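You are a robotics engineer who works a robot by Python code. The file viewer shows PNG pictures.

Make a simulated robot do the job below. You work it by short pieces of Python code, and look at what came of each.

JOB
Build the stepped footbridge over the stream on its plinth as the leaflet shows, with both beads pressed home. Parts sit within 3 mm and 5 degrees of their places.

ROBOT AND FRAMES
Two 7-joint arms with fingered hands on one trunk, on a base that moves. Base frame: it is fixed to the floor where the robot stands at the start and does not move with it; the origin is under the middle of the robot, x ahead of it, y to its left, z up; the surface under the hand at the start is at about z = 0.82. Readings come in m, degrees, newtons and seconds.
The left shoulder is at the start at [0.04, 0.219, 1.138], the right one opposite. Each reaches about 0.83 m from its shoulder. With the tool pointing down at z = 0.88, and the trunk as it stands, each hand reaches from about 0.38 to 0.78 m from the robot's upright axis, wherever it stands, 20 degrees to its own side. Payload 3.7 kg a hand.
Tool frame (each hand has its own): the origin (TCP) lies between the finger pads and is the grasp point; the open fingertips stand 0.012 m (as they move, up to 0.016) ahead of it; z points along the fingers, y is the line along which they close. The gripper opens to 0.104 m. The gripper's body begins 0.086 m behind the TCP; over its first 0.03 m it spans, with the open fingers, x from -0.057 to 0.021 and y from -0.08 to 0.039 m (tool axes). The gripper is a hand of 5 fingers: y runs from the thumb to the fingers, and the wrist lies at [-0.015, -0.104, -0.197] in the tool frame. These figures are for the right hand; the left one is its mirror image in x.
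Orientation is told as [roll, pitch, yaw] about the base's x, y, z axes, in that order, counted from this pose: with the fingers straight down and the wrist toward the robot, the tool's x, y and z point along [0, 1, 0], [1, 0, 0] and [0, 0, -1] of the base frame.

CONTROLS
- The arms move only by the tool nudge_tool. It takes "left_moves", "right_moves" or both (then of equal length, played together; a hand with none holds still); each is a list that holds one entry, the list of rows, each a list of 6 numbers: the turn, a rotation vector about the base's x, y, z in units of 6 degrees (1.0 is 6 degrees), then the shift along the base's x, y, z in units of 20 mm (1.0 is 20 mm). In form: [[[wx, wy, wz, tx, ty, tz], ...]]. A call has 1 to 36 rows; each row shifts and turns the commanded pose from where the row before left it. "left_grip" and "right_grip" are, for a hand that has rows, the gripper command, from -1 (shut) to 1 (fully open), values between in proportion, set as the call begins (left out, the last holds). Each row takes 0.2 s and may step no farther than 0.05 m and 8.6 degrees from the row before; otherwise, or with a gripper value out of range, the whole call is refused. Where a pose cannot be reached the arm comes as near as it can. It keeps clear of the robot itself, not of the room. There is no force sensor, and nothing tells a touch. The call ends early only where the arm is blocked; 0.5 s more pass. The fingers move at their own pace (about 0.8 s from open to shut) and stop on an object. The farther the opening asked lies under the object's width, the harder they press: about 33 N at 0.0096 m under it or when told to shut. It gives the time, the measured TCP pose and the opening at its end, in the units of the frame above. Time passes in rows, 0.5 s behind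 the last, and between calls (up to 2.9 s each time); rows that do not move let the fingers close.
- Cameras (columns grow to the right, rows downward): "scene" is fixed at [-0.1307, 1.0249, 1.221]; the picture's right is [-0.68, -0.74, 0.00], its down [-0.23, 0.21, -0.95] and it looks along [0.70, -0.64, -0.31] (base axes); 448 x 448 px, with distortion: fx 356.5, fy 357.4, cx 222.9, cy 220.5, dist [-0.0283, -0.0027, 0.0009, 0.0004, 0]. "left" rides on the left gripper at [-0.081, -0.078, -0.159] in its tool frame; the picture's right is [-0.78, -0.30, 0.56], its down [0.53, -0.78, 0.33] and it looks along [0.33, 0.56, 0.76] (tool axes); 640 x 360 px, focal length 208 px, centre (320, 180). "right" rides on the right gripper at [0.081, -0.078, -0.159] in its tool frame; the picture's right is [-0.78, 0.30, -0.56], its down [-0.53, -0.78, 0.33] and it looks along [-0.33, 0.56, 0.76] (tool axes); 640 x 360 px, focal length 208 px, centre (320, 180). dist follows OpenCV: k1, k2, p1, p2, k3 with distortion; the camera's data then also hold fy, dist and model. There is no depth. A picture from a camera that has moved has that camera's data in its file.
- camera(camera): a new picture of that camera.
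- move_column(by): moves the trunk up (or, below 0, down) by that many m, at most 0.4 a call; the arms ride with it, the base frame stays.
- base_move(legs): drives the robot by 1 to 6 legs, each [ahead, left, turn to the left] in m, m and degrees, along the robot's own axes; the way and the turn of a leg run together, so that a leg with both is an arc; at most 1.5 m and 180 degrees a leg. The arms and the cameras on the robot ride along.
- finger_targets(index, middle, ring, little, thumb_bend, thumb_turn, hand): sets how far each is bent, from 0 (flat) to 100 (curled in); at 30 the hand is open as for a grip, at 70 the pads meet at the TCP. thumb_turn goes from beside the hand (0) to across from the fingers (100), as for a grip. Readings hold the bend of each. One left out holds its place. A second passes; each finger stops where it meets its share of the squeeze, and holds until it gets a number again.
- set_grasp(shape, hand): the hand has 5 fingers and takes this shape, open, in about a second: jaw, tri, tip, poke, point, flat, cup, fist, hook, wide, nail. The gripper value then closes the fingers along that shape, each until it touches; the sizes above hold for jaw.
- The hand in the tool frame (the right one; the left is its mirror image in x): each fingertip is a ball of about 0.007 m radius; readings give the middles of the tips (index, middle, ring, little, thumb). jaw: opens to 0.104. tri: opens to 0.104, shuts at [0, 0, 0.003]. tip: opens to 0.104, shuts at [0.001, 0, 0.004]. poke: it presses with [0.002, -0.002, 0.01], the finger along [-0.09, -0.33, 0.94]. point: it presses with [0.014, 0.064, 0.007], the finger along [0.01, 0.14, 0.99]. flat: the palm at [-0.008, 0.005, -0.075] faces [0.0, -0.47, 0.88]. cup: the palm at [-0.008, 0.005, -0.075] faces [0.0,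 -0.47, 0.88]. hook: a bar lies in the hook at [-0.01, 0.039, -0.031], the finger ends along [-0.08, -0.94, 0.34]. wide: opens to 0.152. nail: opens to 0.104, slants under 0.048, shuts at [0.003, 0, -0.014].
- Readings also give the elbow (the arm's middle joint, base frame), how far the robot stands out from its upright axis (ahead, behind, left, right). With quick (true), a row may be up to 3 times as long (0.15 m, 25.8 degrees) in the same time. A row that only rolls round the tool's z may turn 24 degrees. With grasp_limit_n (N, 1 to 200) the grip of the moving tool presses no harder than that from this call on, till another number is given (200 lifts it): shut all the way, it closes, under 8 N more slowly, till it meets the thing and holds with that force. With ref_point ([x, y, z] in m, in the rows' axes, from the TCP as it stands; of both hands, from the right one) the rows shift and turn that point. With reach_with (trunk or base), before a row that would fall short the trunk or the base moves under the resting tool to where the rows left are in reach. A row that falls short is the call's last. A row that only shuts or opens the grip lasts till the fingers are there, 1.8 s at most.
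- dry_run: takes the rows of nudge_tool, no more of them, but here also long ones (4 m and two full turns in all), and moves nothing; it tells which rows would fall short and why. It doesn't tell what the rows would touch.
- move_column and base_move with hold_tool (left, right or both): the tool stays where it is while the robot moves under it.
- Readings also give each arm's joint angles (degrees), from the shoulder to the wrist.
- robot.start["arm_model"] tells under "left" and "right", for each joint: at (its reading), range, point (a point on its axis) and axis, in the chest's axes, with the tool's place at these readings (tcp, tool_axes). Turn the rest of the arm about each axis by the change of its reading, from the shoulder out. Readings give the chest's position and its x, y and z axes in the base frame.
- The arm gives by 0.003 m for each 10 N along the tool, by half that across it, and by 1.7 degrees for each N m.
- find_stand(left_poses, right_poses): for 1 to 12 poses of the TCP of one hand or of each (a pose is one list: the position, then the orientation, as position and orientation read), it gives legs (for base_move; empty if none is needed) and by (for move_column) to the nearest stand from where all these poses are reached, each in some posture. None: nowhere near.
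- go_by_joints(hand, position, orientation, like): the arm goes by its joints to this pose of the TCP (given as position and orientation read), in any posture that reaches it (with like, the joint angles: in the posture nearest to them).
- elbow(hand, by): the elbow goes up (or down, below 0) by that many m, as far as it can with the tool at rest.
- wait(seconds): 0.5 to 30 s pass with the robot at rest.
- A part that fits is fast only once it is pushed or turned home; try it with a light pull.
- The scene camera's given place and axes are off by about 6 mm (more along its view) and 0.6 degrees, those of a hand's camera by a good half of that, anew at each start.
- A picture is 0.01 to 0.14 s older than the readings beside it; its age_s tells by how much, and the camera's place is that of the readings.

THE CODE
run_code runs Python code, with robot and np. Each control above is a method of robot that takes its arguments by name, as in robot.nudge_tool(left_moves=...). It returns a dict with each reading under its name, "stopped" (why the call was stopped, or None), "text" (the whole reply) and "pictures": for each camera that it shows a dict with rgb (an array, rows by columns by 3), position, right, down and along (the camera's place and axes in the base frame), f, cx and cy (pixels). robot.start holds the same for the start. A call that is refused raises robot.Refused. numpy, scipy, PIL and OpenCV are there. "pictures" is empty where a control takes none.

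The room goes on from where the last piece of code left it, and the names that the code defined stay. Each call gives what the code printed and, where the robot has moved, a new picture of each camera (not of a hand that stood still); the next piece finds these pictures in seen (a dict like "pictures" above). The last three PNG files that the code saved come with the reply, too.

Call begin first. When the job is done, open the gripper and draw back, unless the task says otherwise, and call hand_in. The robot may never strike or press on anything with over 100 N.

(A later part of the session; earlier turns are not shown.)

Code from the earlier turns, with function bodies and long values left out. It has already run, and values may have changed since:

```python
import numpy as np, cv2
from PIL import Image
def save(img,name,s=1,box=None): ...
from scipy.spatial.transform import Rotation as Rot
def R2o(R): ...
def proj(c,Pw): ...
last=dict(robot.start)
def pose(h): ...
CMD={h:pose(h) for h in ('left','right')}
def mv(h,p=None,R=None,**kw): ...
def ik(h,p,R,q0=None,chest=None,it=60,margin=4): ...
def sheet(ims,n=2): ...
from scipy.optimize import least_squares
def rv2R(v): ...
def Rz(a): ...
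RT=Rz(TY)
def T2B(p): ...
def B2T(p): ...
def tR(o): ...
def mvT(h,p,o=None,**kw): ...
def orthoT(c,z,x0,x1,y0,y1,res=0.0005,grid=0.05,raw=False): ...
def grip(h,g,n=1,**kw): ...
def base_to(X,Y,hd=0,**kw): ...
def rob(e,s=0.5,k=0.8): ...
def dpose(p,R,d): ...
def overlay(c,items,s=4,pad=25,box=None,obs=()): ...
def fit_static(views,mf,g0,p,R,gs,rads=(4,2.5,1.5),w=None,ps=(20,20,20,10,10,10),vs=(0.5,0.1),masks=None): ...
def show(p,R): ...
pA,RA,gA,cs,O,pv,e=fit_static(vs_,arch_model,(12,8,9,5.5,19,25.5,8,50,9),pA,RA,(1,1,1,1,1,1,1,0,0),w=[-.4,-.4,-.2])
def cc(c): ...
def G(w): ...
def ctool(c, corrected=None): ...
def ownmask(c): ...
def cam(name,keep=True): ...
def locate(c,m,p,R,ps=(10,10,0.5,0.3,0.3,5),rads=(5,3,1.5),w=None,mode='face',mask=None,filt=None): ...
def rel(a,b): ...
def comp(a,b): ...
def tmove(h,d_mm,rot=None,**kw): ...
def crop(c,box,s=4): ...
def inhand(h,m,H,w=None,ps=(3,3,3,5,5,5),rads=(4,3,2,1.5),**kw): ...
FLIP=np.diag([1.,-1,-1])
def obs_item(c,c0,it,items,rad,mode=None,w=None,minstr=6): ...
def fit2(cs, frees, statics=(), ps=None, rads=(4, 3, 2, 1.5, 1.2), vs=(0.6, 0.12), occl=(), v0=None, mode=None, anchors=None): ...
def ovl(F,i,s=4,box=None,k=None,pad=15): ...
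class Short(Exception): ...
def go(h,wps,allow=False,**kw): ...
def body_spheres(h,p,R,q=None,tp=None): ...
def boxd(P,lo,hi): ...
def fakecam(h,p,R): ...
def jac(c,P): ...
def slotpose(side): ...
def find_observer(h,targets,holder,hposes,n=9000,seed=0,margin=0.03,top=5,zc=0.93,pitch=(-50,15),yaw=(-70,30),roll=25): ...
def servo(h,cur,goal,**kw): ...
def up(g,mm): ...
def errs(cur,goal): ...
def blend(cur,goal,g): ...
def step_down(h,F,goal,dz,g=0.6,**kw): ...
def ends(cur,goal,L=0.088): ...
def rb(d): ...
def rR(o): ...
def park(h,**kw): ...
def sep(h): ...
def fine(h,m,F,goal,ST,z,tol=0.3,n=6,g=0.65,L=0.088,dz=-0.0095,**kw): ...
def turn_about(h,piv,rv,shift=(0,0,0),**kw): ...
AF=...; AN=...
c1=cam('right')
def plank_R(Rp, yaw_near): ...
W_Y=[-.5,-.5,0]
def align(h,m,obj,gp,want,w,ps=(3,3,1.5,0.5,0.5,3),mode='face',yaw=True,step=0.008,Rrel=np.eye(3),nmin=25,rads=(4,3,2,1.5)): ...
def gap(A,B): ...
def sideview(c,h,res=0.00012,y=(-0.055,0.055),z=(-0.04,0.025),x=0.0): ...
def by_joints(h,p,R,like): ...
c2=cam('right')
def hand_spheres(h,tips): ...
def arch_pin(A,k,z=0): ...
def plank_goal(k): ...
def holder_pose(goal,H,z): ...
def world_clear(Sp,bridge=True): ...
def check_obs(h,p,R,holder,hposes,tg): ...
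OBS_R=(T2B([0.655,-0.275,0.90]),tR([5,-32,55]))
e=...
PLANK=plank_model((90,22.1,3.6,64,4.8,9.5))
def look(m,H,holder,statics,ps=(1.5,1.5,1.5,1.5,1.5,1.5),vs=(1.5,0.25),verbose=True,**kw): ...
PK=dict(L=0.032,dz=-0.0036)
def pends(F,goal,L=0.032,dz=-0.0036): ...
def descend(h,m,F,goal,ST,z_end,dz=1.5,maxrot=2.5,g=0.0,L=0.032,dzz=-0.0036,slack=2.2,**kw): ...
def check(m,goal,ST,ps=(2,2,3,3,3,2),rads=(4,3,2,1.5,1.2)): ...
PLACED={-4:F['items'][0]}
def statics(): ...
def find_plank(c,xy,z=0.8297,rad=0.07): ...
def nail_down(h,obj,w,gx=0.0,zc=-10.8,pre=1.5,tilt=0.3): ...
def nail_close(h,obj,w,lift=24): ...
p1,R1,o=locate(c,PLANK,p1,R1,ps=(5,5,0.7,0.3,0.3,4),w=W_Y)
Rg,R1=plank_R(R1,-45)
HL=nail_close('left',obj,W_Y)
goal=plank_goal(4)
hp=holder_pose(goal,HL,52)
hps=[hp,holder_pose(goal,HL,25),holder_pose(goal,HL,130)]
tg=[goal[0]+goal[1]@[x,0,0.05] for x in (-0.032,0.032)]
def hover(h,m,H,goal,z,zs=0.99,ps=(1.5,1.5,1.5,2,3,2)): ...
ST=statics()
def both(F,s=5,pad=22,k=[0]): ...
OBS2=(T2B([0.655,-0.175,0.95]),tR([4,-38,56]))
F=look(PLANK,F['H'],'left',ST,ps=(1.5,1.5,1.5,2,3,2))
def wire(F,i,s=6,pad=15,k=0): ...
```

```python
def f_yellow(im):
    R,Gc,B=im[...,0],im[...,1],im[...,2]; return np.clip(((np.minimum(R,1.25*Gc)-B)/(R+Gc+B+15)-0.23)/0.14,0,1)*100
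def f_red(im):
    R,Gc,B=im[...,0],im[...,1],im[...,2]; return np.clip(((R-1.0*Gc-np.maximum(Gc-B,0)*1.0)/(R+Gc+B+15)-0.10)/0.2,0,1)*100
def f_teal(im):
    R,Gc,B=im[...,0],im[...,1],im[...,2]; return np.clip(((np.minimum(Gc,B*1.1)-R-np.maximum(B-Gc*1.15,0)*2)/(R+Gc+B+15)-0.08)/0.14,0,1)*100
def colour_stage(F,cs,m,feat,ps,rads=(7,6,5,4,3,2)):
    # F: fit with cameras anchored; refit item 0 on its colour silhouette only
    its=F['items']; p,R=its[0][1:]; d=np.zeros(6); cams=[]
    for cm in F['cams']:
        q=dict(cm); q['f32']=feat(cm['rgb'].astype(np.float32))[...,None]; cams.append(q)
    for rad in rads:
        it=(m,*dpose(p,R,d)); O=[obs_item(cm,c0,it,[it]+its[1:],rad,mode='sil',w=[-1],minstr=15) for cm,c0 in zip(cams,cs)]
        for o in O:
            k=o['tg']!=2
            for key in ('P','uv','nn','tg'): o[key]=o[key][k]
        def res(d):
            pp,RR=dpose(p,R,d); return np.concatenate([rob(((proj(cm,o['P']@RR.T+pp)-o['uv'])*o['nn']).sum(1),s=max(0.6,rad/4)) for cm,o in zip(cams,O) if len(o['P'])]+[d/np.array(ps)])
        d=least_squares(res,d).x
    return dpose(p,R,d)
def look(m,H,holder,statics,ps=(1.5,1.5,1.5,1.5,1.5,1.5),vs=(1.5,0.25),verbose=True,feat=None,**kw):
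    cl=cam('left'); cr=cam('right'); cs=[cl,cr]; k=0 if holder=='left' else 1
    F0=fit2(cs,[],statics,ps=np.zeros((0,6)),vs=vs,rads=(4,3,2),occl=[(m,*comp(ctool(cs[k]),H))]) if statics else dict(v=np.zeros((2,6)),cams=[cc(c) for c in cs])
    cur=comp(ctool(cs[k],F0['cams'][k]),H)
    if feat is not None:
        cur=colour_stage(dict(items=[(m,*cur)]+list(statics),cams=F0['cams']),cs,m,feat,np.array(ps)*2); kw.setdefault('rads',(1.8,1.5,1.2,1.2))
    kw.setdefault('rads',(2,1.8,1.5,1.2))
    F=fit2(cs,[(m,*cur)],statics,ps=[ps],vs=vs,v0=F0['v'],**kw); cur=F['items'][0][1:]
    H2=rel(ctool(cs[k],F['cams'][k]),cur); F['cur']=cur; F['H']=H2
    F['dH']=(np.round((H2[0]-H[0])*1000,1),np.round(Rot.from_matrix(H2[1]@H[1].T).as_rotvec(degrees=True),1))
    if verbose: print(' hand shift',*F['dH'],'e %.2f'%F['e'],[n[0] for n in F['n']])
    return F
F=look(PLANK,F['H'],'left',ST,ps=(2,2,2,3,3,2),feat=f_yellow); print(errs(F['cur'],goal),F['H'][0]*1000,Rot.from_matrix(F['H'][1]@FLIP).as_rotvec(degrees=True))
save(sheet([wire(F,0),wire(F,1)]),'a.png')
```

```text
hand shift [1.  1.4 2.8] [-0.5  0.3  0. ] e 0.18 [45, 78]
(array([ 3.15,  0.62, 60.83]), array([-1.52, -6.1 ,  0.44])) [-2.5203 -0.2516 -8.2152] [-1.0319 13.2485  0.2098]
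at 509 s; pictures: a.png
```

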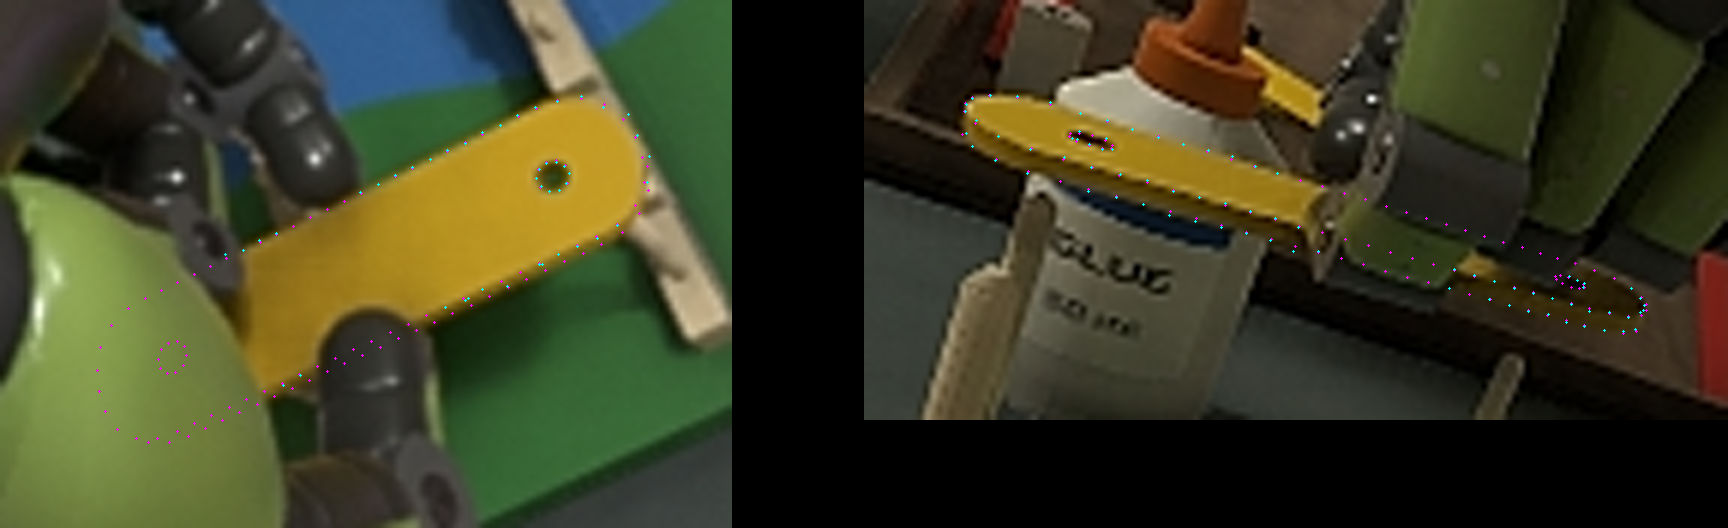

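```python
servo('left',F['cur'],up(goal,55),step=0.008,ang=3,quiet=True)
F=look(PLANK,F['H'],'left',ST,feat=f_yellow); print(errs(F['cur'],goal))
F,ok=fine('left',PLANK,F,goal,ST,51.8,tol=0.55,n=6,feat=f_yellow,verbose=False,**PK); print(ok)
F,ok=descend('left',PLANK,F,goal,ST,44,feat=f_yellow); print(ok)
save(sheet([wire(F,0),wire(F,1)]),'a.png')
```

```text
hand shift [0.3 0.1 0.2] [-0.4 -0.1  0.2] e 0.18 [45, 70]
(array([-0.55,  1.13, 55.01]), array([-0.46, -0.11, -0.15]))
  ends [[-0.54, 1.02, 55.07], [-0.54, 1.18, 54.95]] rot [-0.46 -0.11 -0.15]
  ends [[-0.71, 1.12, 52.4], [-0.71, 1.23, 52.29]] rot [-0.28 -0.1  -0.1 ]
  ends [[0.09, 0.2, 51.1], [0.09, 0.43, 51.07]] rot [ 0.33 -0.03 -0.21]
True
  ends [[0.4, -0.5, 50.0], [0.4, -0.6, 49.8]] rot [ 1.33 -0.25  0.17] slip [0.  0.4 0.1] [ 0.9  0.2 -0.6] lag 0.3
  ends [[0.2, -0.2, 49.6], [0.2, -0.3, 49.3]] rot [ 1.25 -0.25  0.09] slip [0.  0.4 0. ] [ 0.9  0.2 -0.5] lag 1.4
  ends [[0.4, -0.6, 47.6], [0.4, -0.8, 46.7]] rot [ 1.3  -0.78  0.17] slip [0.1 0.5 0.3] [ 0.8  0.7 -0.6] lag 0.6
  ends [[0.6, -0.7, 46.5], [0.6, -1.2, 44.7]] rot [ 1.41 -1.58  0.52] slip [0.1 0.6 0.5] [ 0.8  1.5 -1. ] lag 0.5
  ends [[0.3, -0.5, 45.6], [0.3, -1.0, 44.9]] rot [ 1.1  -0.58  0.45] slip [0.1 0.5 0.3] [ 0.6  0.5 -0.9] lag 1.7
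  ends [[0.4, -0.4, 43.6], [0.4, -0.9, 42.5]] rot [ 1.36 -0.97  0.42] slip [-0.   0.4  0.2] [ 0.8  0.9 -0.9] lag 0.9
True
at 515 s; pictures: scene, left, a.png
```

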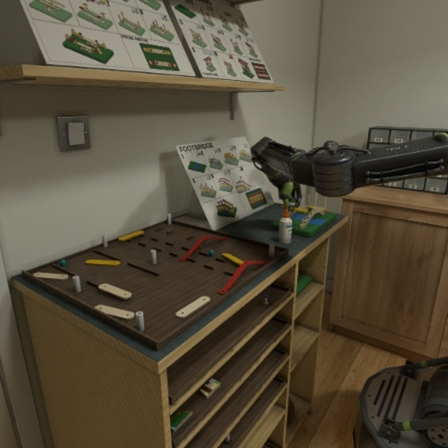

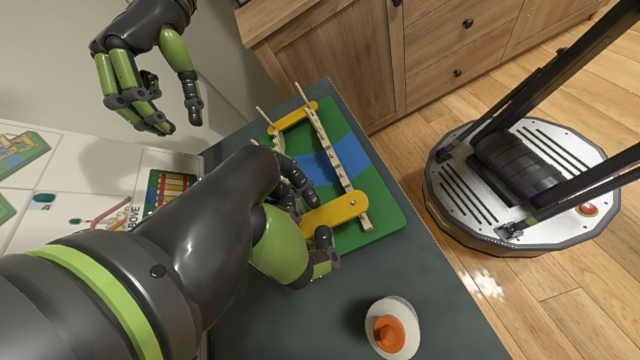

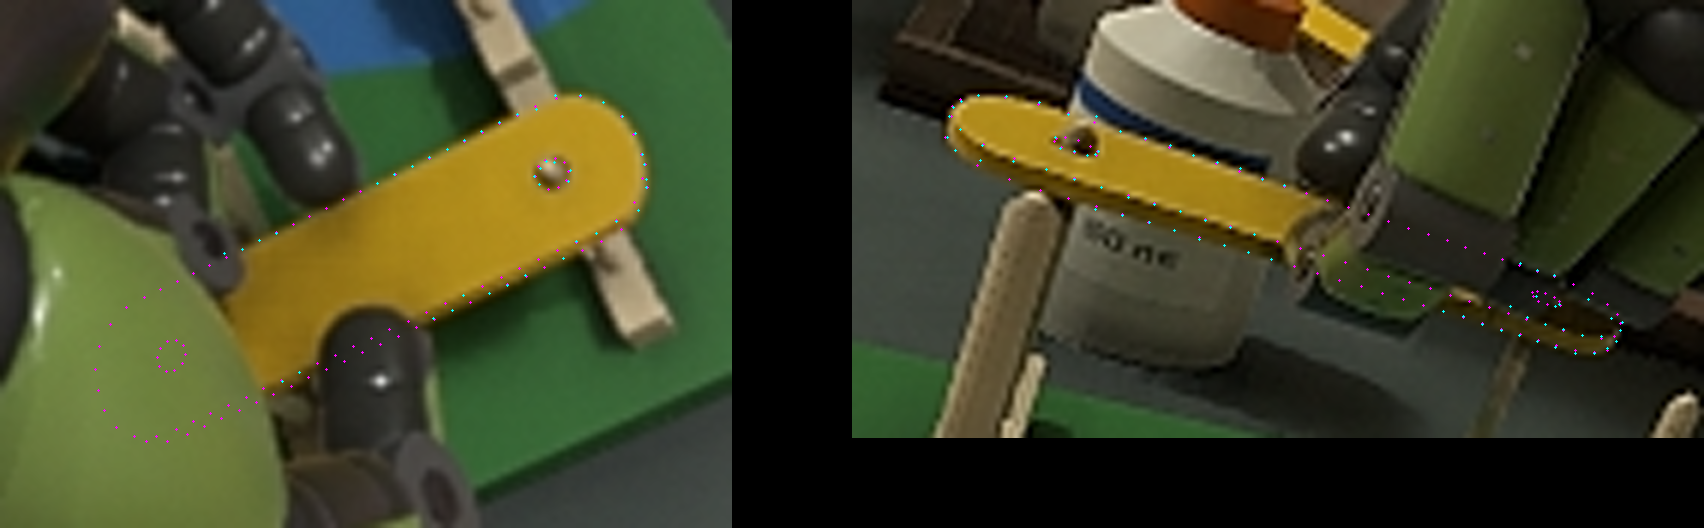

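```python
F,ok=descend('left',PLANK,F,goal,ST,36,dz=3.5,maxrot=3,slack=3,feat=f_yellow); print(ok)
grip('left',G(0.028),n=3)
mv('left',CMD['left'][0]+[0,0,0.09],step=0.012)
F=check(PLANK,goal,ST,rads=(2.5,2,1.5,1.2))
save(sheet([wire(F,0),wire(F,1)]),'a.png')
```

```text
ends [[-0.1, -0.7, 39.2], [-0.1, -1.2, 38.5]] rot [ 1.18 -0.62  0.49] slip [0.2 0.1 0.2] [-0.3 -0.2 -0. ] lag 0.0
  ends [[0.1, -0.7, 37.1], [0.1, -0.5, 35.4]] rot [ 1.53 -1.56 -0.13] slip [0.2 0.1 0.1] [0.3 0.6 0.4] lag 0.4
True
left t=520.3 [0.5257 0.1153 0.9732] [-12.9   1.8 -78.8] err mm [1.4 1.8 0.9] deg [ 0.1 -0.1 -0.2] w 0.0279
check (array([-0.14, -0.09, -0.11]), array([-0.16,  0.15,  0.6 ])) e 0.19 [75, 80]
at 520 s; pictures: scene, left, a.png
```

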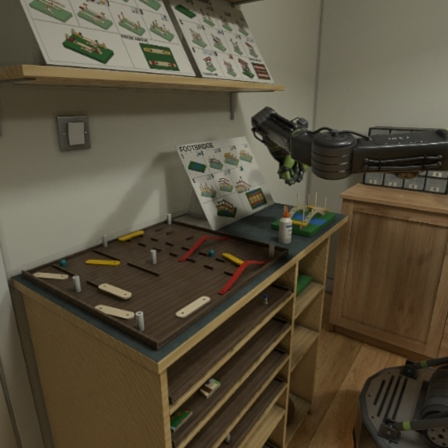

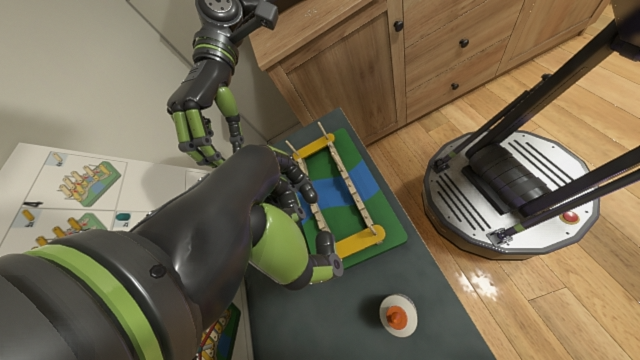

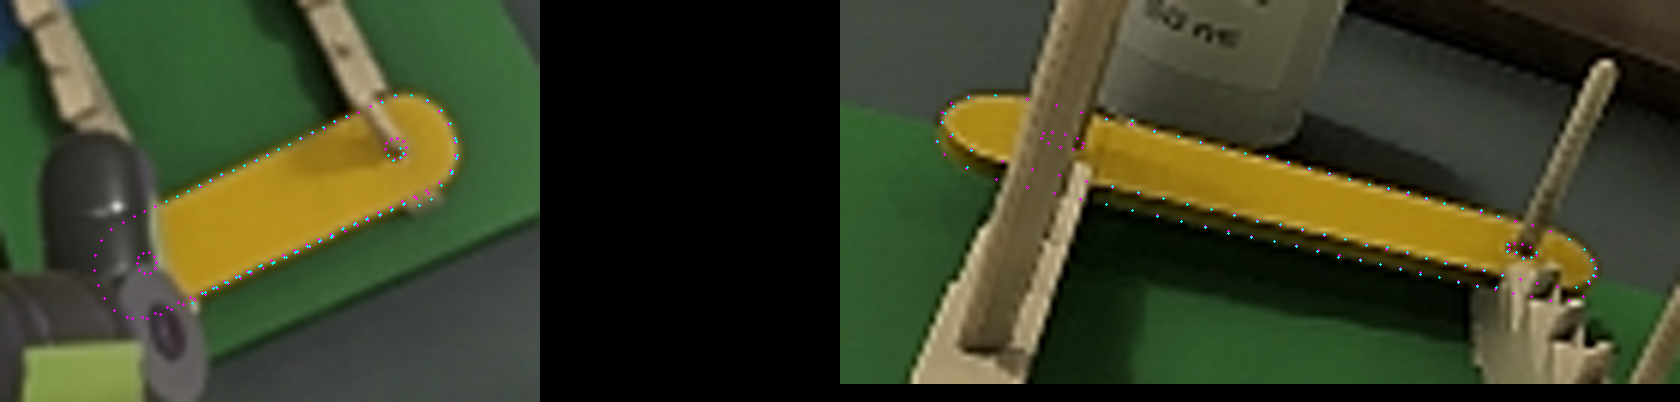

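```python
PLACED[4]=F['items'][0]
grip('left',G(0.030),n=1,grasp_limit_n=200) if abs(last['left_gripper_width']-0.03)>0.004 else None
go('left',[(CMD['left'][0]+[0,0,0.03],None),(T2B([0.56,0.25,1.0]),tR([0,0,-100])),(T2B([0.60,0.30,0.90]),tR([0,0,-110]))])
c1=cam('left'); print(last['left_joint angles'])
mvT('left',[0.60,0.36,0.91],[0,0,-40]); c2=cam('left')
p1,R1=find_plank(c1,[0.565,0.312],z=0.832)
p1,R1,_,cs,O,pv,e=fit_static([c1,c2],lambda g:PLANK,(),p1,R1,(),w=W_Y,masks=[ownmask(c1),ownmask(c2)]); print(show(p1,R1),e)
save(sheet([overlay(cs[i],[(PLANK,p1,R1)],4,obs=[O[i]],pad=40) for i in (0,1)]),'a.png')
```

```text
NOTE {'left hand out of reach, approached as far as the arm can': 'row 10 (row 10: joint 6 at its end (1 is at the shoulder); short by 0.034 m and 3.0 degrees)'}
left t=523.3 [0.5084 0.3826 0.9641] [ -0.1  -0.1 -92.1] err mm [-19.  -31.9  64.1] deg [-0.1  0.1  6.3] w 0.0279
Traceback (most recent call last):
  File "code90", line 4, in <module>
    go('left',[(CMD['left'][0]+[0,0,0.03],None),(T2B([0.56,0.25,1.0]),tR([0,0,-100])),(T2B([0.60,0.30,0.90]),tR([0,0,-110]))])
    ~~^^^^^^^^^^^^^^^^^^^^^^^^^^^^^^^^^^^^^^^^^^^^^^^^^^^^^^^^^^^^^^^^^^^^^^^^^^^^^^^^^^^^^^^^^^^^^^^^^^^^^^^^^^^^^^^^^^^^^^^^
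  File "code48", line 6, in go
    if r.get('bad') and not allow: raise Short('move fell short')
                                   ^^^^^^^^^^^^^^^^^^^^^^^^^^^^^^
Short: move fell short
at 523 s; pictures: scene, left
```

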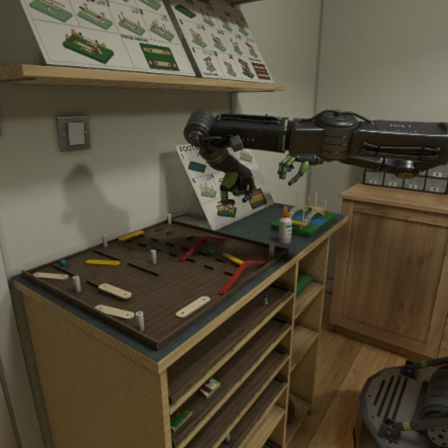

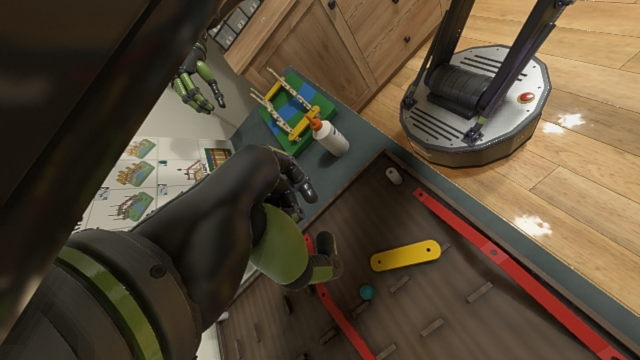

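```python
c1=cam('left')
go('left',[(T2B([0.58,0.30,0.98]),tR([0,0,-20])),(T2B([0.58,0.32,0.93]),tR([0,0,64]))]); print(last['left_joint angles'])
mvT('left',[0.57,0.325,0.89],[0,0,64]); c2=cam('left')
p1,R1=find_plank(c1,[0.565,0.312],z=0.832)
p1,R1,_,cs,O,pv,e=fit_static([c1,c2],lambda g:PLANK,(),p1,R1,(),w=W_Y,masks=[ownmask(c1),ownmask(c2)]); print(show(p1,R1),e)
save(sheet([overlay(cs[i],[(PLANK,p1,R1)],4,obs=[O[i]],pad=40) for i in (0,1)]),'a.png')
```

```text
left t=529.2 [0.5036 0.428  0.9279] [ 0.1  0.5 75.5] err mm [-0.2 -2.1 -2.1] deg [-0.5  0.2 -0.1] w 0.0279
[80.9, 57.0, -78.2, 86.1, 48.0, -94.5, 89.8]
left t=530.1 [0.4935 0.4297 0.8899] [ 0.1  0.3 75.6] err mm [ 0.5 -3.3 -0.1] deg [-0.3  0.2 -0. ] w 0.0279
Traceback (most recent call last):
  File "code91", line 5, in <module>
    p1,R1=find_plank(c1,[0.565,0.312],z=0.832)
          ~~~~~~~~~~^^^^^^^^^^^^^^^^^^^^^^^^^^
  File "code82", line 14, in find_plank
    if best is None: raise Short('no plank seen')
                     ^^^^^^^^^^^^^^^^^^^^^^^^^^^^
Short: no plank seen
at 530 s; pictures: scene, left
```

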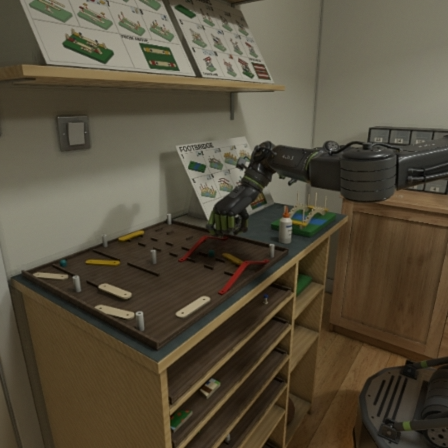

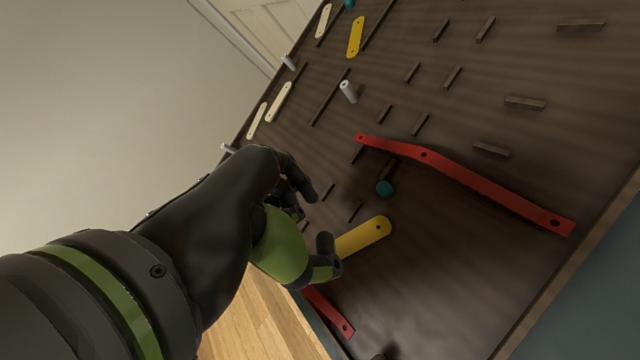

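```python
p1,R1=T2B([0.5635,0.313,0.832]),RT@Rz(-26)
p1,R1,_,cs,O,pv,e=fit_static([c1,c2],lambda g:PLANK,(),p1,R1,(),rads=(5,4,3,2,1.5),w=W_Y,masks=[ownmask(c1),ownmask(c2)]); print(show(p1,R1),e)
save(sheet([overlay(cs[i],[(PLANK,p1,R1)],4,obs=[O[i]],pad=40) for i in (0,1)]),'a.png')
save(orthoT(c1,0.831,0.50,0.64,0.26,0.40,0.0002,0.02),'b.png')
```

```text
(array([563.3, 311.8, 835.9]), array([  7.9,   4.7, -24.3])) 0.13635195369200728
at 530 s; pictures: a.png, b.png
```

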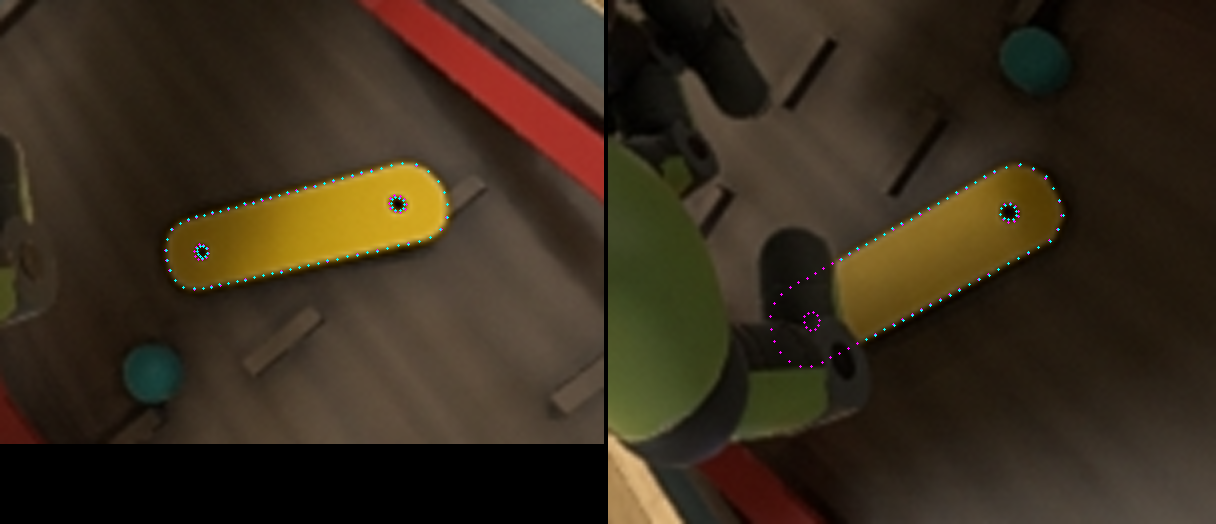

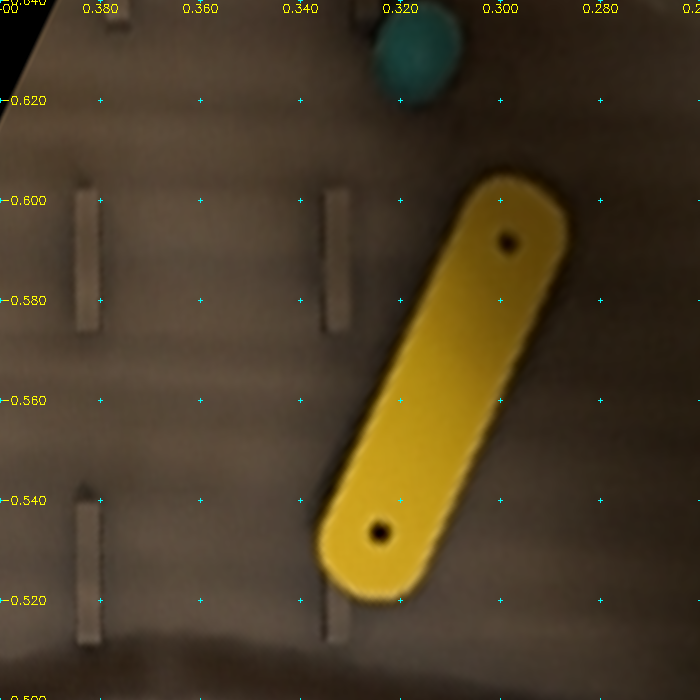

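```python
R1b=R1@Rz(180); gp=np.array([0.010,0,0]); Rg=R1b@FLIP; print(R2o(RT.T@Rg))
def tool_for(obj,gp,want): 
    R=obj[1]@FLIP; return obj[0]+obj[1]@gp-R@(np.array(want)*1e-3),R
def align3(h,m,obj,gp,want,w,ps=(3,3,1,1,1,3),step=0.006,Rrel=FLIP,rads=(4,3,2,1.5),nmin=25):
    c=cam(h); p,R,o=locate(c,m,*obj,ps=ps,w=w,rads=rads); t=rel(ctool(c),(p+R@gp,R@Rrel))
    print(' seen',np.round(t[0]*1000,1),np.round(Rot.from_matrix(t[1]).as_rotvec(degrees=True),1),'e %.2f n %d'%(o['e'],o['n']))
    if o['n']<nmin or o['e']>0.35: raise Short('part not found')
    if want is not None: tmove(h,t[0]*1000-np.array(want,float),step=step,quiet=True)
    return (p,R),c,o,t
obj=(p1,R1b)
mv('left',*tool_for(obj,gp,[-2.5,-0.6,25]),step=0.015,ang=4)
obj,c,o,t=align3('left',PLANK,obj,gp,[-2.5,-0.6,0],W_Y,ps=(3,3,0.6,0.4,0.4,2))
obj,c,o,t=align3('left',PLANK,obj,gp,[-2.5,-0.6,-8],W_Y,ps=(2,2,0.6,0.4,0.4,2),step=0.004)
obj,c,o,t=align3('left',PLANK,obj,gp,[-2.5,-0.6,-11.4],W_Y,ps=(2,2,0.6,0.4,0.4,2),step=0.002)
obj,c,o,t=align3('left',PLANK,obj,gp,None,W_Y,ps=(2,2,0.6,0.4,0.4,2)); print(show(*obj),CMD['left'][0]-pose('left')[0])
save(overlay(cc(c),[(PLANK,*obj)],6,obs=[o],pad=30),'b.png')
```

```text
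[ 4.7188 -7.9141 65.0622]
left t=531.1 [0.4797 0.4168 0.8618] [ 4.9 -7.9 76.6] err mm [ 1.4 -1.4  0.1] deg [ 0.   0.2 -0. ] w 0.0279
 seen [-0.7  0.2 24.5] [-0.1 -0.3 -0.2] e 0.11 n 66
 seen [-2.7 -1.2  1.5] [-0.2 -0.8  0. ] e 0.13 n 68
 seen [-2.5 -0.1 -7.5] [-0.4 -1.   0.1] e 0.14 n 66
 seen [ -2.3  -0.5 -12.3] [-0.4 -1.1  0.1] e 0.10 n 57
(array([563.2, 310.1, 834.5]), array([ -8.2,  -3.8, 155.4])) [-0.0018  0.0023  0.0005]
at 534 s; pictures: scene, left, b.png
```

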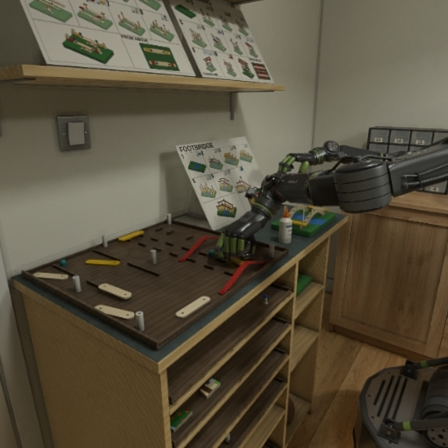

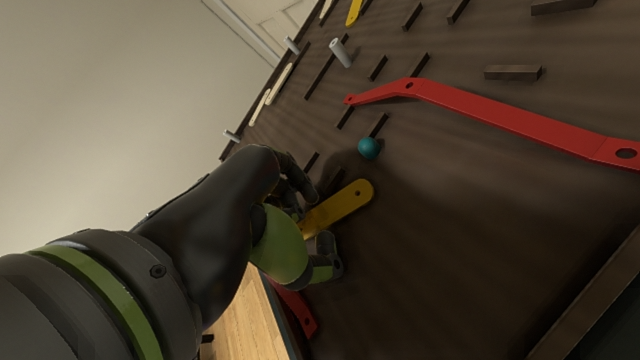

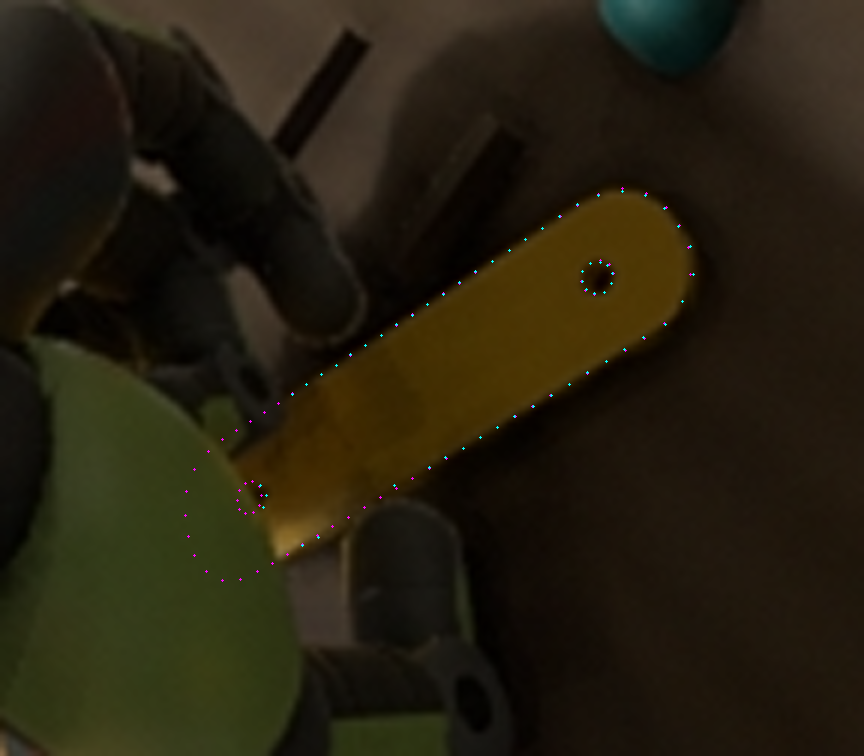

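```python
HL=nail_close('left',obj,W_Y)
print(HL[0]*1000,Rot.from_matrix(HL[1]@FLIP).as_rotvec(degrees=True))
```

```text
closed 0.0154 sep 31.2
 lifted sep 31.2
in hand [-13.2  -2.7 -14.1] shift [-0.1 -0.2 -0. ] rot [-1.1  3.5 -0.3] e 0.19 n 41
[-13.2009  -2.6739 -14.1037] [-8.7755 -0.8854  1.8019]
at 537 s; pictures: scene, left, a.png
```

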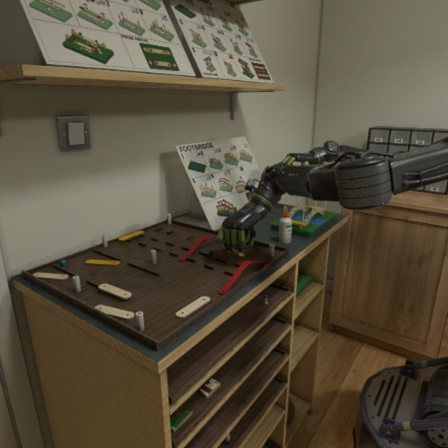

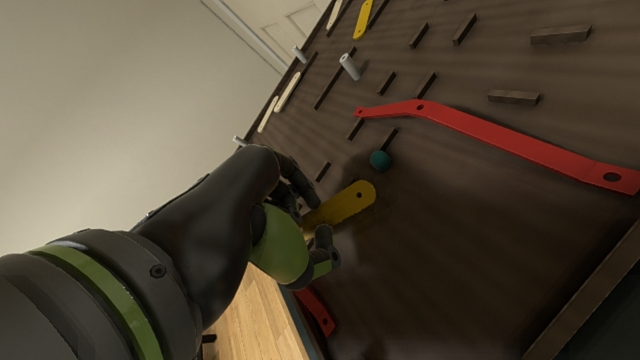

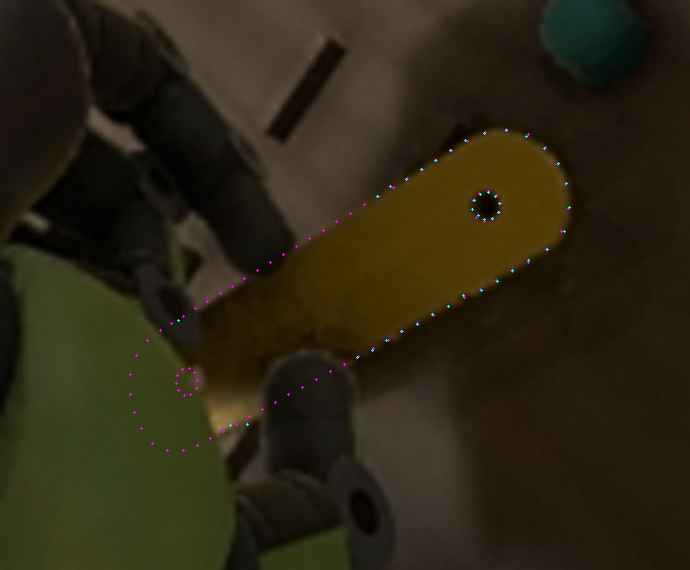

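```python
mv('left',CMD['left'][0]+[0,0,0.09],step=0.012)
go('left',[(T2B([0.56,0.25,1.0]),tR([0,0,0])),(T2B([0.55,0.08,1.0]),tR([0,0,-80]))],step=0.02,ang=5)
HL,c,_,o=inhand('left',PLANK,HL,W_Y,ps=(1,1,1,3,4,2))
goal=plank_goal(-2); ST=statics()
mv('right',*OBS_R,step=0.02)
hp=holder_pose(goal,HL,45); go('left',[(np.r_[hp[0][:2],1.0],hp[1]),hp],step=0.015,ang=6)
F=look(PLANK,HL,'left',ST,ps=(2,2,2,3,3,2),feat=f_yellow); print(errs(F['cur'],goal),F['H'][0]*1000,Rot.from_matrix(F['H'][1]@FLIP).as_rotvec(degrees=True))
def pin_points():
    out=[]
    for A in (AF,AN):
        for k in (-4,0,4): out+=[arch_pin(A,k,z) for z in np.arange(4,49,4)]
    return np.array(out)
def pin_clear(h,hp,skip=None,r=0.002):
    Sp=hand_spheres(h,last[h+'_fingertips']); P_=(pin_points()-hp[0])@hp[1]
    d=np.linalg.norm(P_[:,None]-Sp[None,:,:3],axis=2)-Sp[None,:,3]-r; i,j=np.unravel_index(d.argmin(),d.shape); return round(d.min()*1000,1),np.round(P_[i]*1000)
for z in (10,5,2): print(z,pin_clear('left',holder_pose(goal,F['H'],z)))
save(sheet([wire(F,0),wire(F,1)]),'a.png')
```

```text
left t=538.6 [0.4757 0.4236 0.9379] [ 4.8 -7.8 76.6] err mm [ 0.6 -1.4 -0.7] deg [-0.1  0.1 -0.1] w 0.0155
left t=545.1 [0.5235 0.19   0.9975] [  0.1   0.1 -68.1] err mm [ 0.8  1.  -2.5] deg [ 0.1 -0.1  0.3] w 0.0155
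in hand [-13.3  -2.5 -13.3] shift [-0.1  0.2  0.8] rot [ 0.2 -0.9  1.4] e 0.16 n 53
right t=546.8 [ 0.7    -0.1372  0.8997] [  4.8 -32.1  66.8] err mm [ 3.1  0.5 -0.3] deg [ 0.  -0.2  0.1] w 0.026
left t=552.3 [ 0.5693 -0.0239  0.9062] [  2.4   8.6 -75.1] err mm [ 1.1 -1.8  0.9] deg [ 0.1 -0.2  0.2] w 0.0155
 hand shift [1.3 1.7 3.8] [-3.5  4.1 -1.6] e 0.19 [68, 72]
(array([ 4.03, -2.39, 41.26]), array([-3.43, -4.48,  1.04])) [-12.0012  -0.7999  -9.5166] [-12.0257   2.3733   1.913 ]
10 (np.float64(2.4), array([ 18.,  43., -39.]))
5 (np.float64(0.9), array([ 17.,  42., -44.]))
2 (np.float64(0.4), array([ 17.,  42., -47.]))
at 552 s; pictures: scene, right, left, a.png
```

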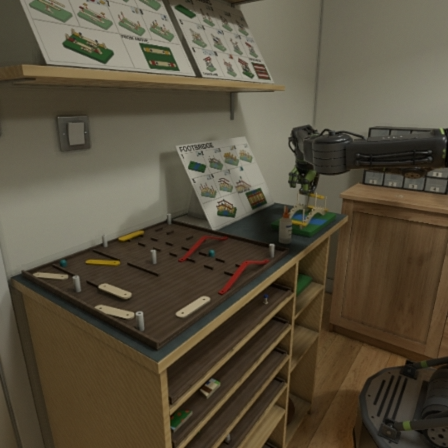

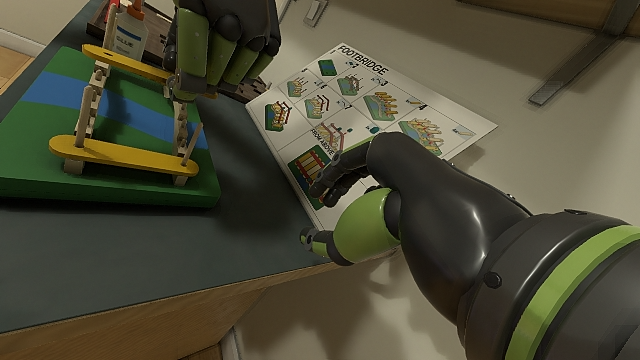

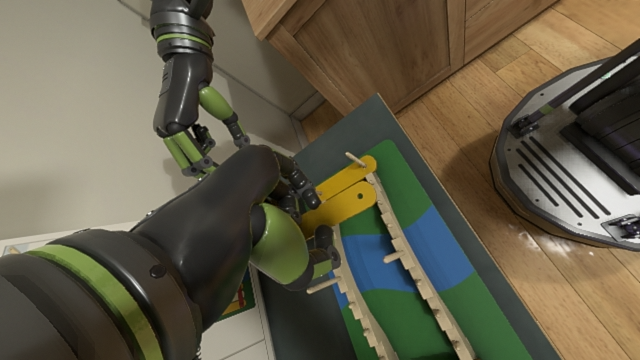

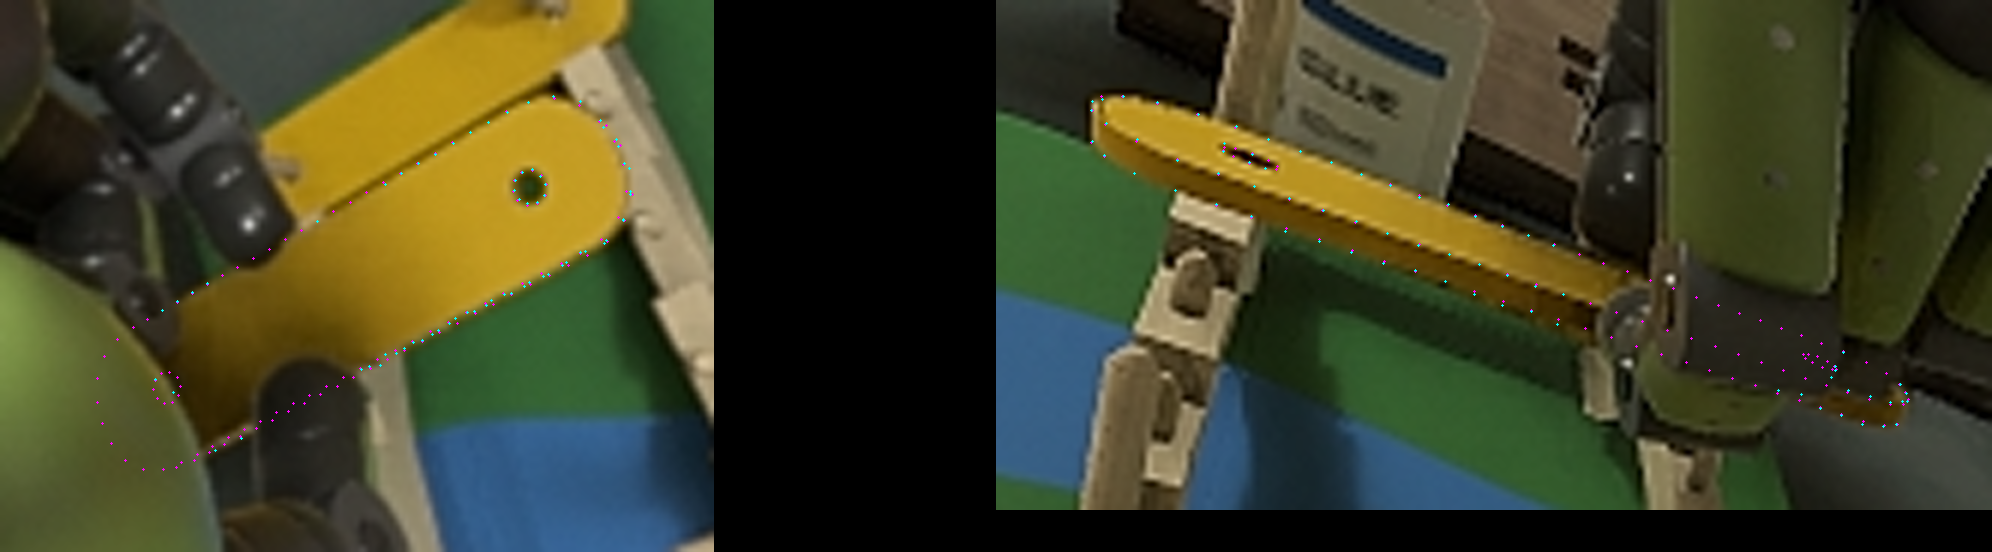

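```python
_look=look
def look(m,H,holder,statics,off=None,**kw):
    F=_look(m,H,holder,statics,**kw); F['true']=F['cur']
    if off is not None: F['cur']=comp(F['cur'],off)
    return F
def offrot(rv,piv=(0,0,-0.0036)):
    R=rv2R(np.radians(rv)); piv=np.array(piv); return piv-R@piv,R
OFF=offrot([6,0,0]); kw=dict(feat=f_yellow,off=OFF)
for z in (10,5,2): print(z,pin_clear('left',holder_pose(goal,comp(F['H'],OFF),z)))
F=look(PLANK,F['H'],'left',ST,**kw); print(errs(F['cur'],goal))
servo('left',F['cur'],up(goal,30),step=0.008,ang=3,quiet=True); F=look(PLANK,F['H'],'left',ST,**kw); print(errs(F['cur'],goal))
servo('left',F['cur'],up(goal,14),step=0.006,ang=3,quiet=True); F=look(PLANK,F['H'],'left',ST,**kw); print(errs(F['cur'],goal))
F,ok=fine('left',PLANK,F,goal,ST,10.8,tol=0.55,n=6,verbose=False,**PK,**kw); print(ok)
F,ok=descend('left',PLANK,F,goal,ST,3.5,**kw); print(ok)
save(sheet([wire(F,0,pad=25),wire(F,1,pad=25)]),'a.png')
```

```text
10 (np.float64(6.6), array([ 18.,  46., -34.]))
5 (np.float64(4.1), array([ 18.,  46., -39.]))
2 (np.float64(3.3), array([ 17.,  45., -42.]))
 hand shift [-0.  0. -0.] [0.1 0.  0. ] e 0.19 [64, 70]
(array([ 4.01, -2.78, 41.28]), array([ 2.69, -4.45,  1.24]))
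 hand shift [0.1 0.2 0.2] [-1.  -0.2 -0. ] e 0.23 [69, 68]
(array([ 0.38, -0.08, 30.17]), array([-0.64,  0.07, -0.02]))
 hand shift [0.2 0.  0.1] [ 0.  -0.1 -0.1] e 0.22 [71, 65]
(array([ 0.75, -0.2 , 14.45]), array([-0.19,  0.75,  0.18]))
  ends [[0.7, -0.11, 14.03], [0.7, -0.31, 14.87]] rot [-0.19  0.75  0.18]
  ends [[0.95, -0.29, 12.63], [0.95, 0.19, 12.69]] rot [-0.33  0.05 -0.43]
  ends [[0.28, -0.52, 9.8], [0.28, -0.54, 9.56]] rot [ 0.14 -0.22  0.02]
True
  ends [[-0.0, 0.2, 8.8], [-0.0, 0.2, 8.5]] rot [ 0.04 -0.26  0.04] slip [0. 0. 0.] [-0.1  0.   0. ] lag 0.5
  ends [[-0.4, -0.2, 7.1], [-0.4, -0.6, 5.5]] rot [-0.19 -1.45  0.31] slip [0.2 0.2 0.4] [-0.3  1.6 -0.6] lag 0.0
  ends [[-0.3, 0.5, 6.0], [-0.3, -0.2, 5.5]] rot [ 0.13 -0.41  0.61] slip [0.1 0.1 0.1] [-0.   0.2 -0.6] lag 1.0
  ends [[-0.2, -0.7, 4.0], [-0.1, -0.9, 3.0]] rot [-0.3  -0.94  0.22] slip [0.3 0.2 0.2] [-0.5  0.9 -0.3] lag 0.3
True
at 557 s; pictures: scene, left
```

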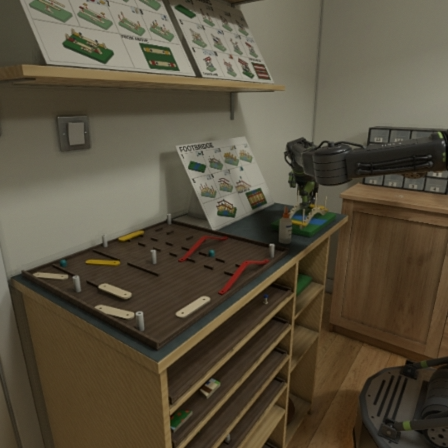

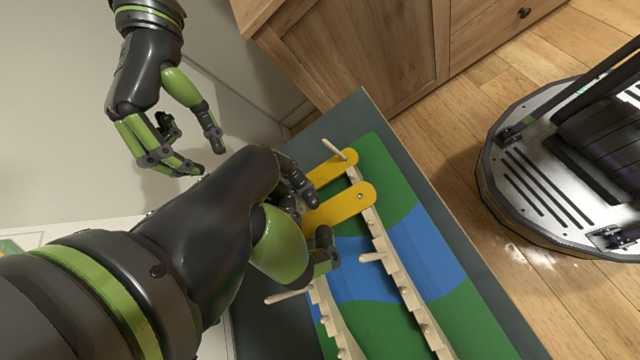

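```python
grip('left',G(0.027),n=3)
mv('left',CMD['left'][0]+[0,0,0.10],step=0.012)
F=check(PLANK,goal,ST,rads=(2.5,2,1.5,1.2))
save(sheet([wire(F,0,pad=25),wire(F,1,pad=25)]),'b.png')
```

```text
left t=561.1 [ 0.563  -0.0215  0.9663] [ -1.5   7.2 -76.7] err mm [ 1.3 -0.7  0.3] deg [ 0.2 -0.2  0.2] w 0.0273
check (array([-0.16, -0.26,  0.28]), array([-0.12,  0.13,  0.74])) e 0.19 [105, 87]
at 561 s; pictures: scene, left
```

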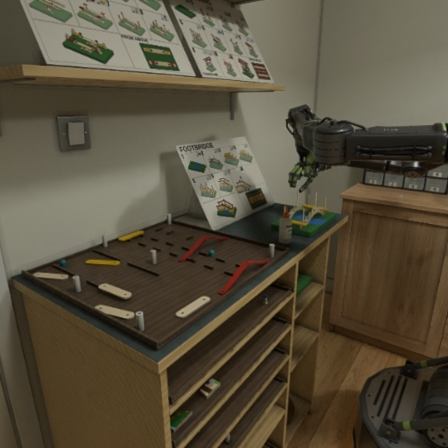

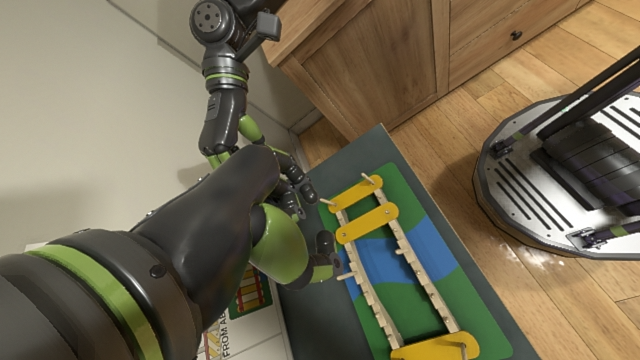

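```python
PLACED[-2]=F['items'][0]
def save(img,name,s=1,box=None):
    im=Image.fromarray(np.ascontiguousarray(img).astype(np.uint8))
    if box: im=im.crop(box)
    s=min(s,1600/im.width,1600/im.height)
    if s!=1: im=im.resize((int(im.width*s),int(im.height*s)),Image.LANCZOS)
    im.save(name)
def leave_obs_R(): go('right',[(T2B([0.62,-0.33,1.02]),tR([5,-20,45])),(rb([0.50,-0.22,1.08]),rR([0,0,20]))],step=0.03)
leave_obs_R()
go('left',[(CMD['left'][0]+[0,0,0.05],None),(rb([0.50,0.20,1.06]),rR([0,0,-30]))])
base_to(0.03,0.33); base_to(0.11,0.33,-25)
print(last['left_joint angles'],last['right_joint angles'],B2T(pose('left')[0]),B2T(pose('right')[0]))
wps=[(T2B([0.80,0.56,0.97]),tR([0,0,-61])),(T2B([0.83,0.58,0.90]),tR([0,0,-61]))]
r=go('left',wps+[(T2B([0.855,0.535,0.818]),None)],dry=True)
```

```text
right t=564.2 [ 0.5827 -0.2225  1.0786] [ 0.1  0.2 31.7] err mm [ 0.9  1.3 -1.4] deg [-0.   0.2 -0. ] w 0.026
left t=566.8 [0.4983 0.1863 1.0611] [  0.2   0.1 -18.2] err mm [ 1.6 -1.1  1.1] deg [0.2 0.  0.1] w 0.0273
base (array([0.0367, 0.3253]), -0.29999999999999893) t 570.0 [0.565, 0.358, 0.546, 0.54]
base (array([0.1067, 0.3306]), -25.0) t 573.0 [0.565, 0.358, 0.546, 0.541]
[95.1, 56.6, -73.6, 106.4, 85.1, -74.4, 21.6] [89.5, 54.0, -62.5, 106.8, 78.2, -84.5, 30.5] [0.6475 0.303  1.0588] [ 0.4721 -0.0767  1.0787]
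13 every row is in reach
left fingertips at the last pose, as now bent (base frame): [[0.742, 0.677, 0.833], [0.733, 0.703, 0.867], [0.744, 0.716, 0.875], [0.752, 0.724, 0.881], [0.714, 0.71, 0.834]]
at 573 s; pictures: scene, right, left
```

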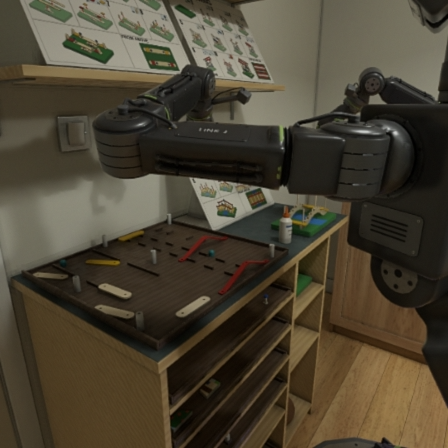

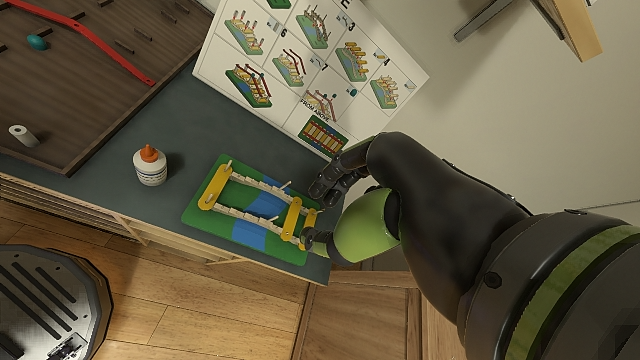

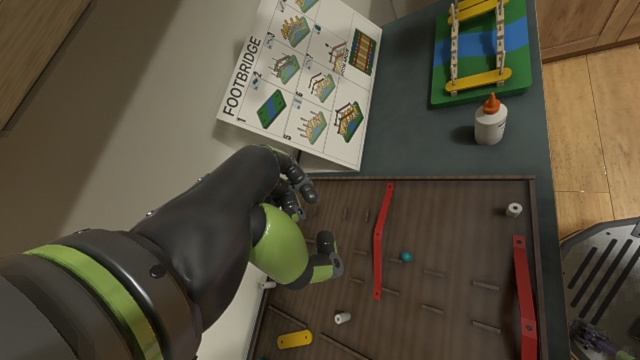

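```python
go('left',[(T2B([0.70,0.45,0.96]),tR([0,0,-45])),(T2B([0.80,0.50,0.93]),tR([0,0,-20]))],step=0.03); ca=cam('left')
print(world_clear(body_spheres('left',*pose('left'),last['left_joint angles'])))
mvT('left',[0.83,0.62,0.92],[0,0,-30],step=0.03); cb=cam('left'); print(world_clear(body_spheres('left',*pose('left'),last['left_joint angles'])))
save(orthoT(ca,0.834,0.72,0.97,0.15,0.55,0.0003,0.02),'a.png'); save(orthoT(cb,0.830,0.72,0.97,0.40,0.70,0.0003,0.02),'b.png')
```

```text
left t=576.3 [0.6817 0.6513 0.9317] [-0.  -0.1 -8.5] err mm [-1.4  0.7  1.7] deg [-0.  -0.1 -0.1] w 0.0273
{'table': np.float64(0.11606140631066497), 'tray': np.float64(0.07306140631066493), 'bottle': np.float64(0.37425594304207455), 'bridge': np.float64(0.43169260984745467), 'leaflet': np.float64(0.2647602889869952), 'wall': np.float64(0.08575873703017146), 'shelf': np.float64(0.031047429777086452), 'scenecam': np.float64(0.3851178823062561), 'cabinet': np.float64(1.1723519365646633), 'drawers': np.float64(1.2298809721034099)}
left t=577.7 [0.6879 0.7741 0.9211] [ -0.4   0.  -18.4] err mm [-0.5 -0.1  1.1] deg [-0.4  0.1 -0. ] w 0.0273
{'table': np.float64(0.1055122153506941), 'tray': np.float64(0.06251221535069407), 'bottle': np.float64(0.46487570428513597), 'bridge': np.float64(0.5279804549689144), 'leaflet': np.float64(0.40281893205748476), 'wall': np.float64(0.05269345973397867), 'shelf': np.float64(0.0379488829875067), 'scenecam': np.float64(0.3691466009734344), 'cabinet': np.float64(1.2454407928408142), 'drawers': np.float64(1.295787754657653)}
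at 578 s; pictures: scene, left, a.png, b.png
```

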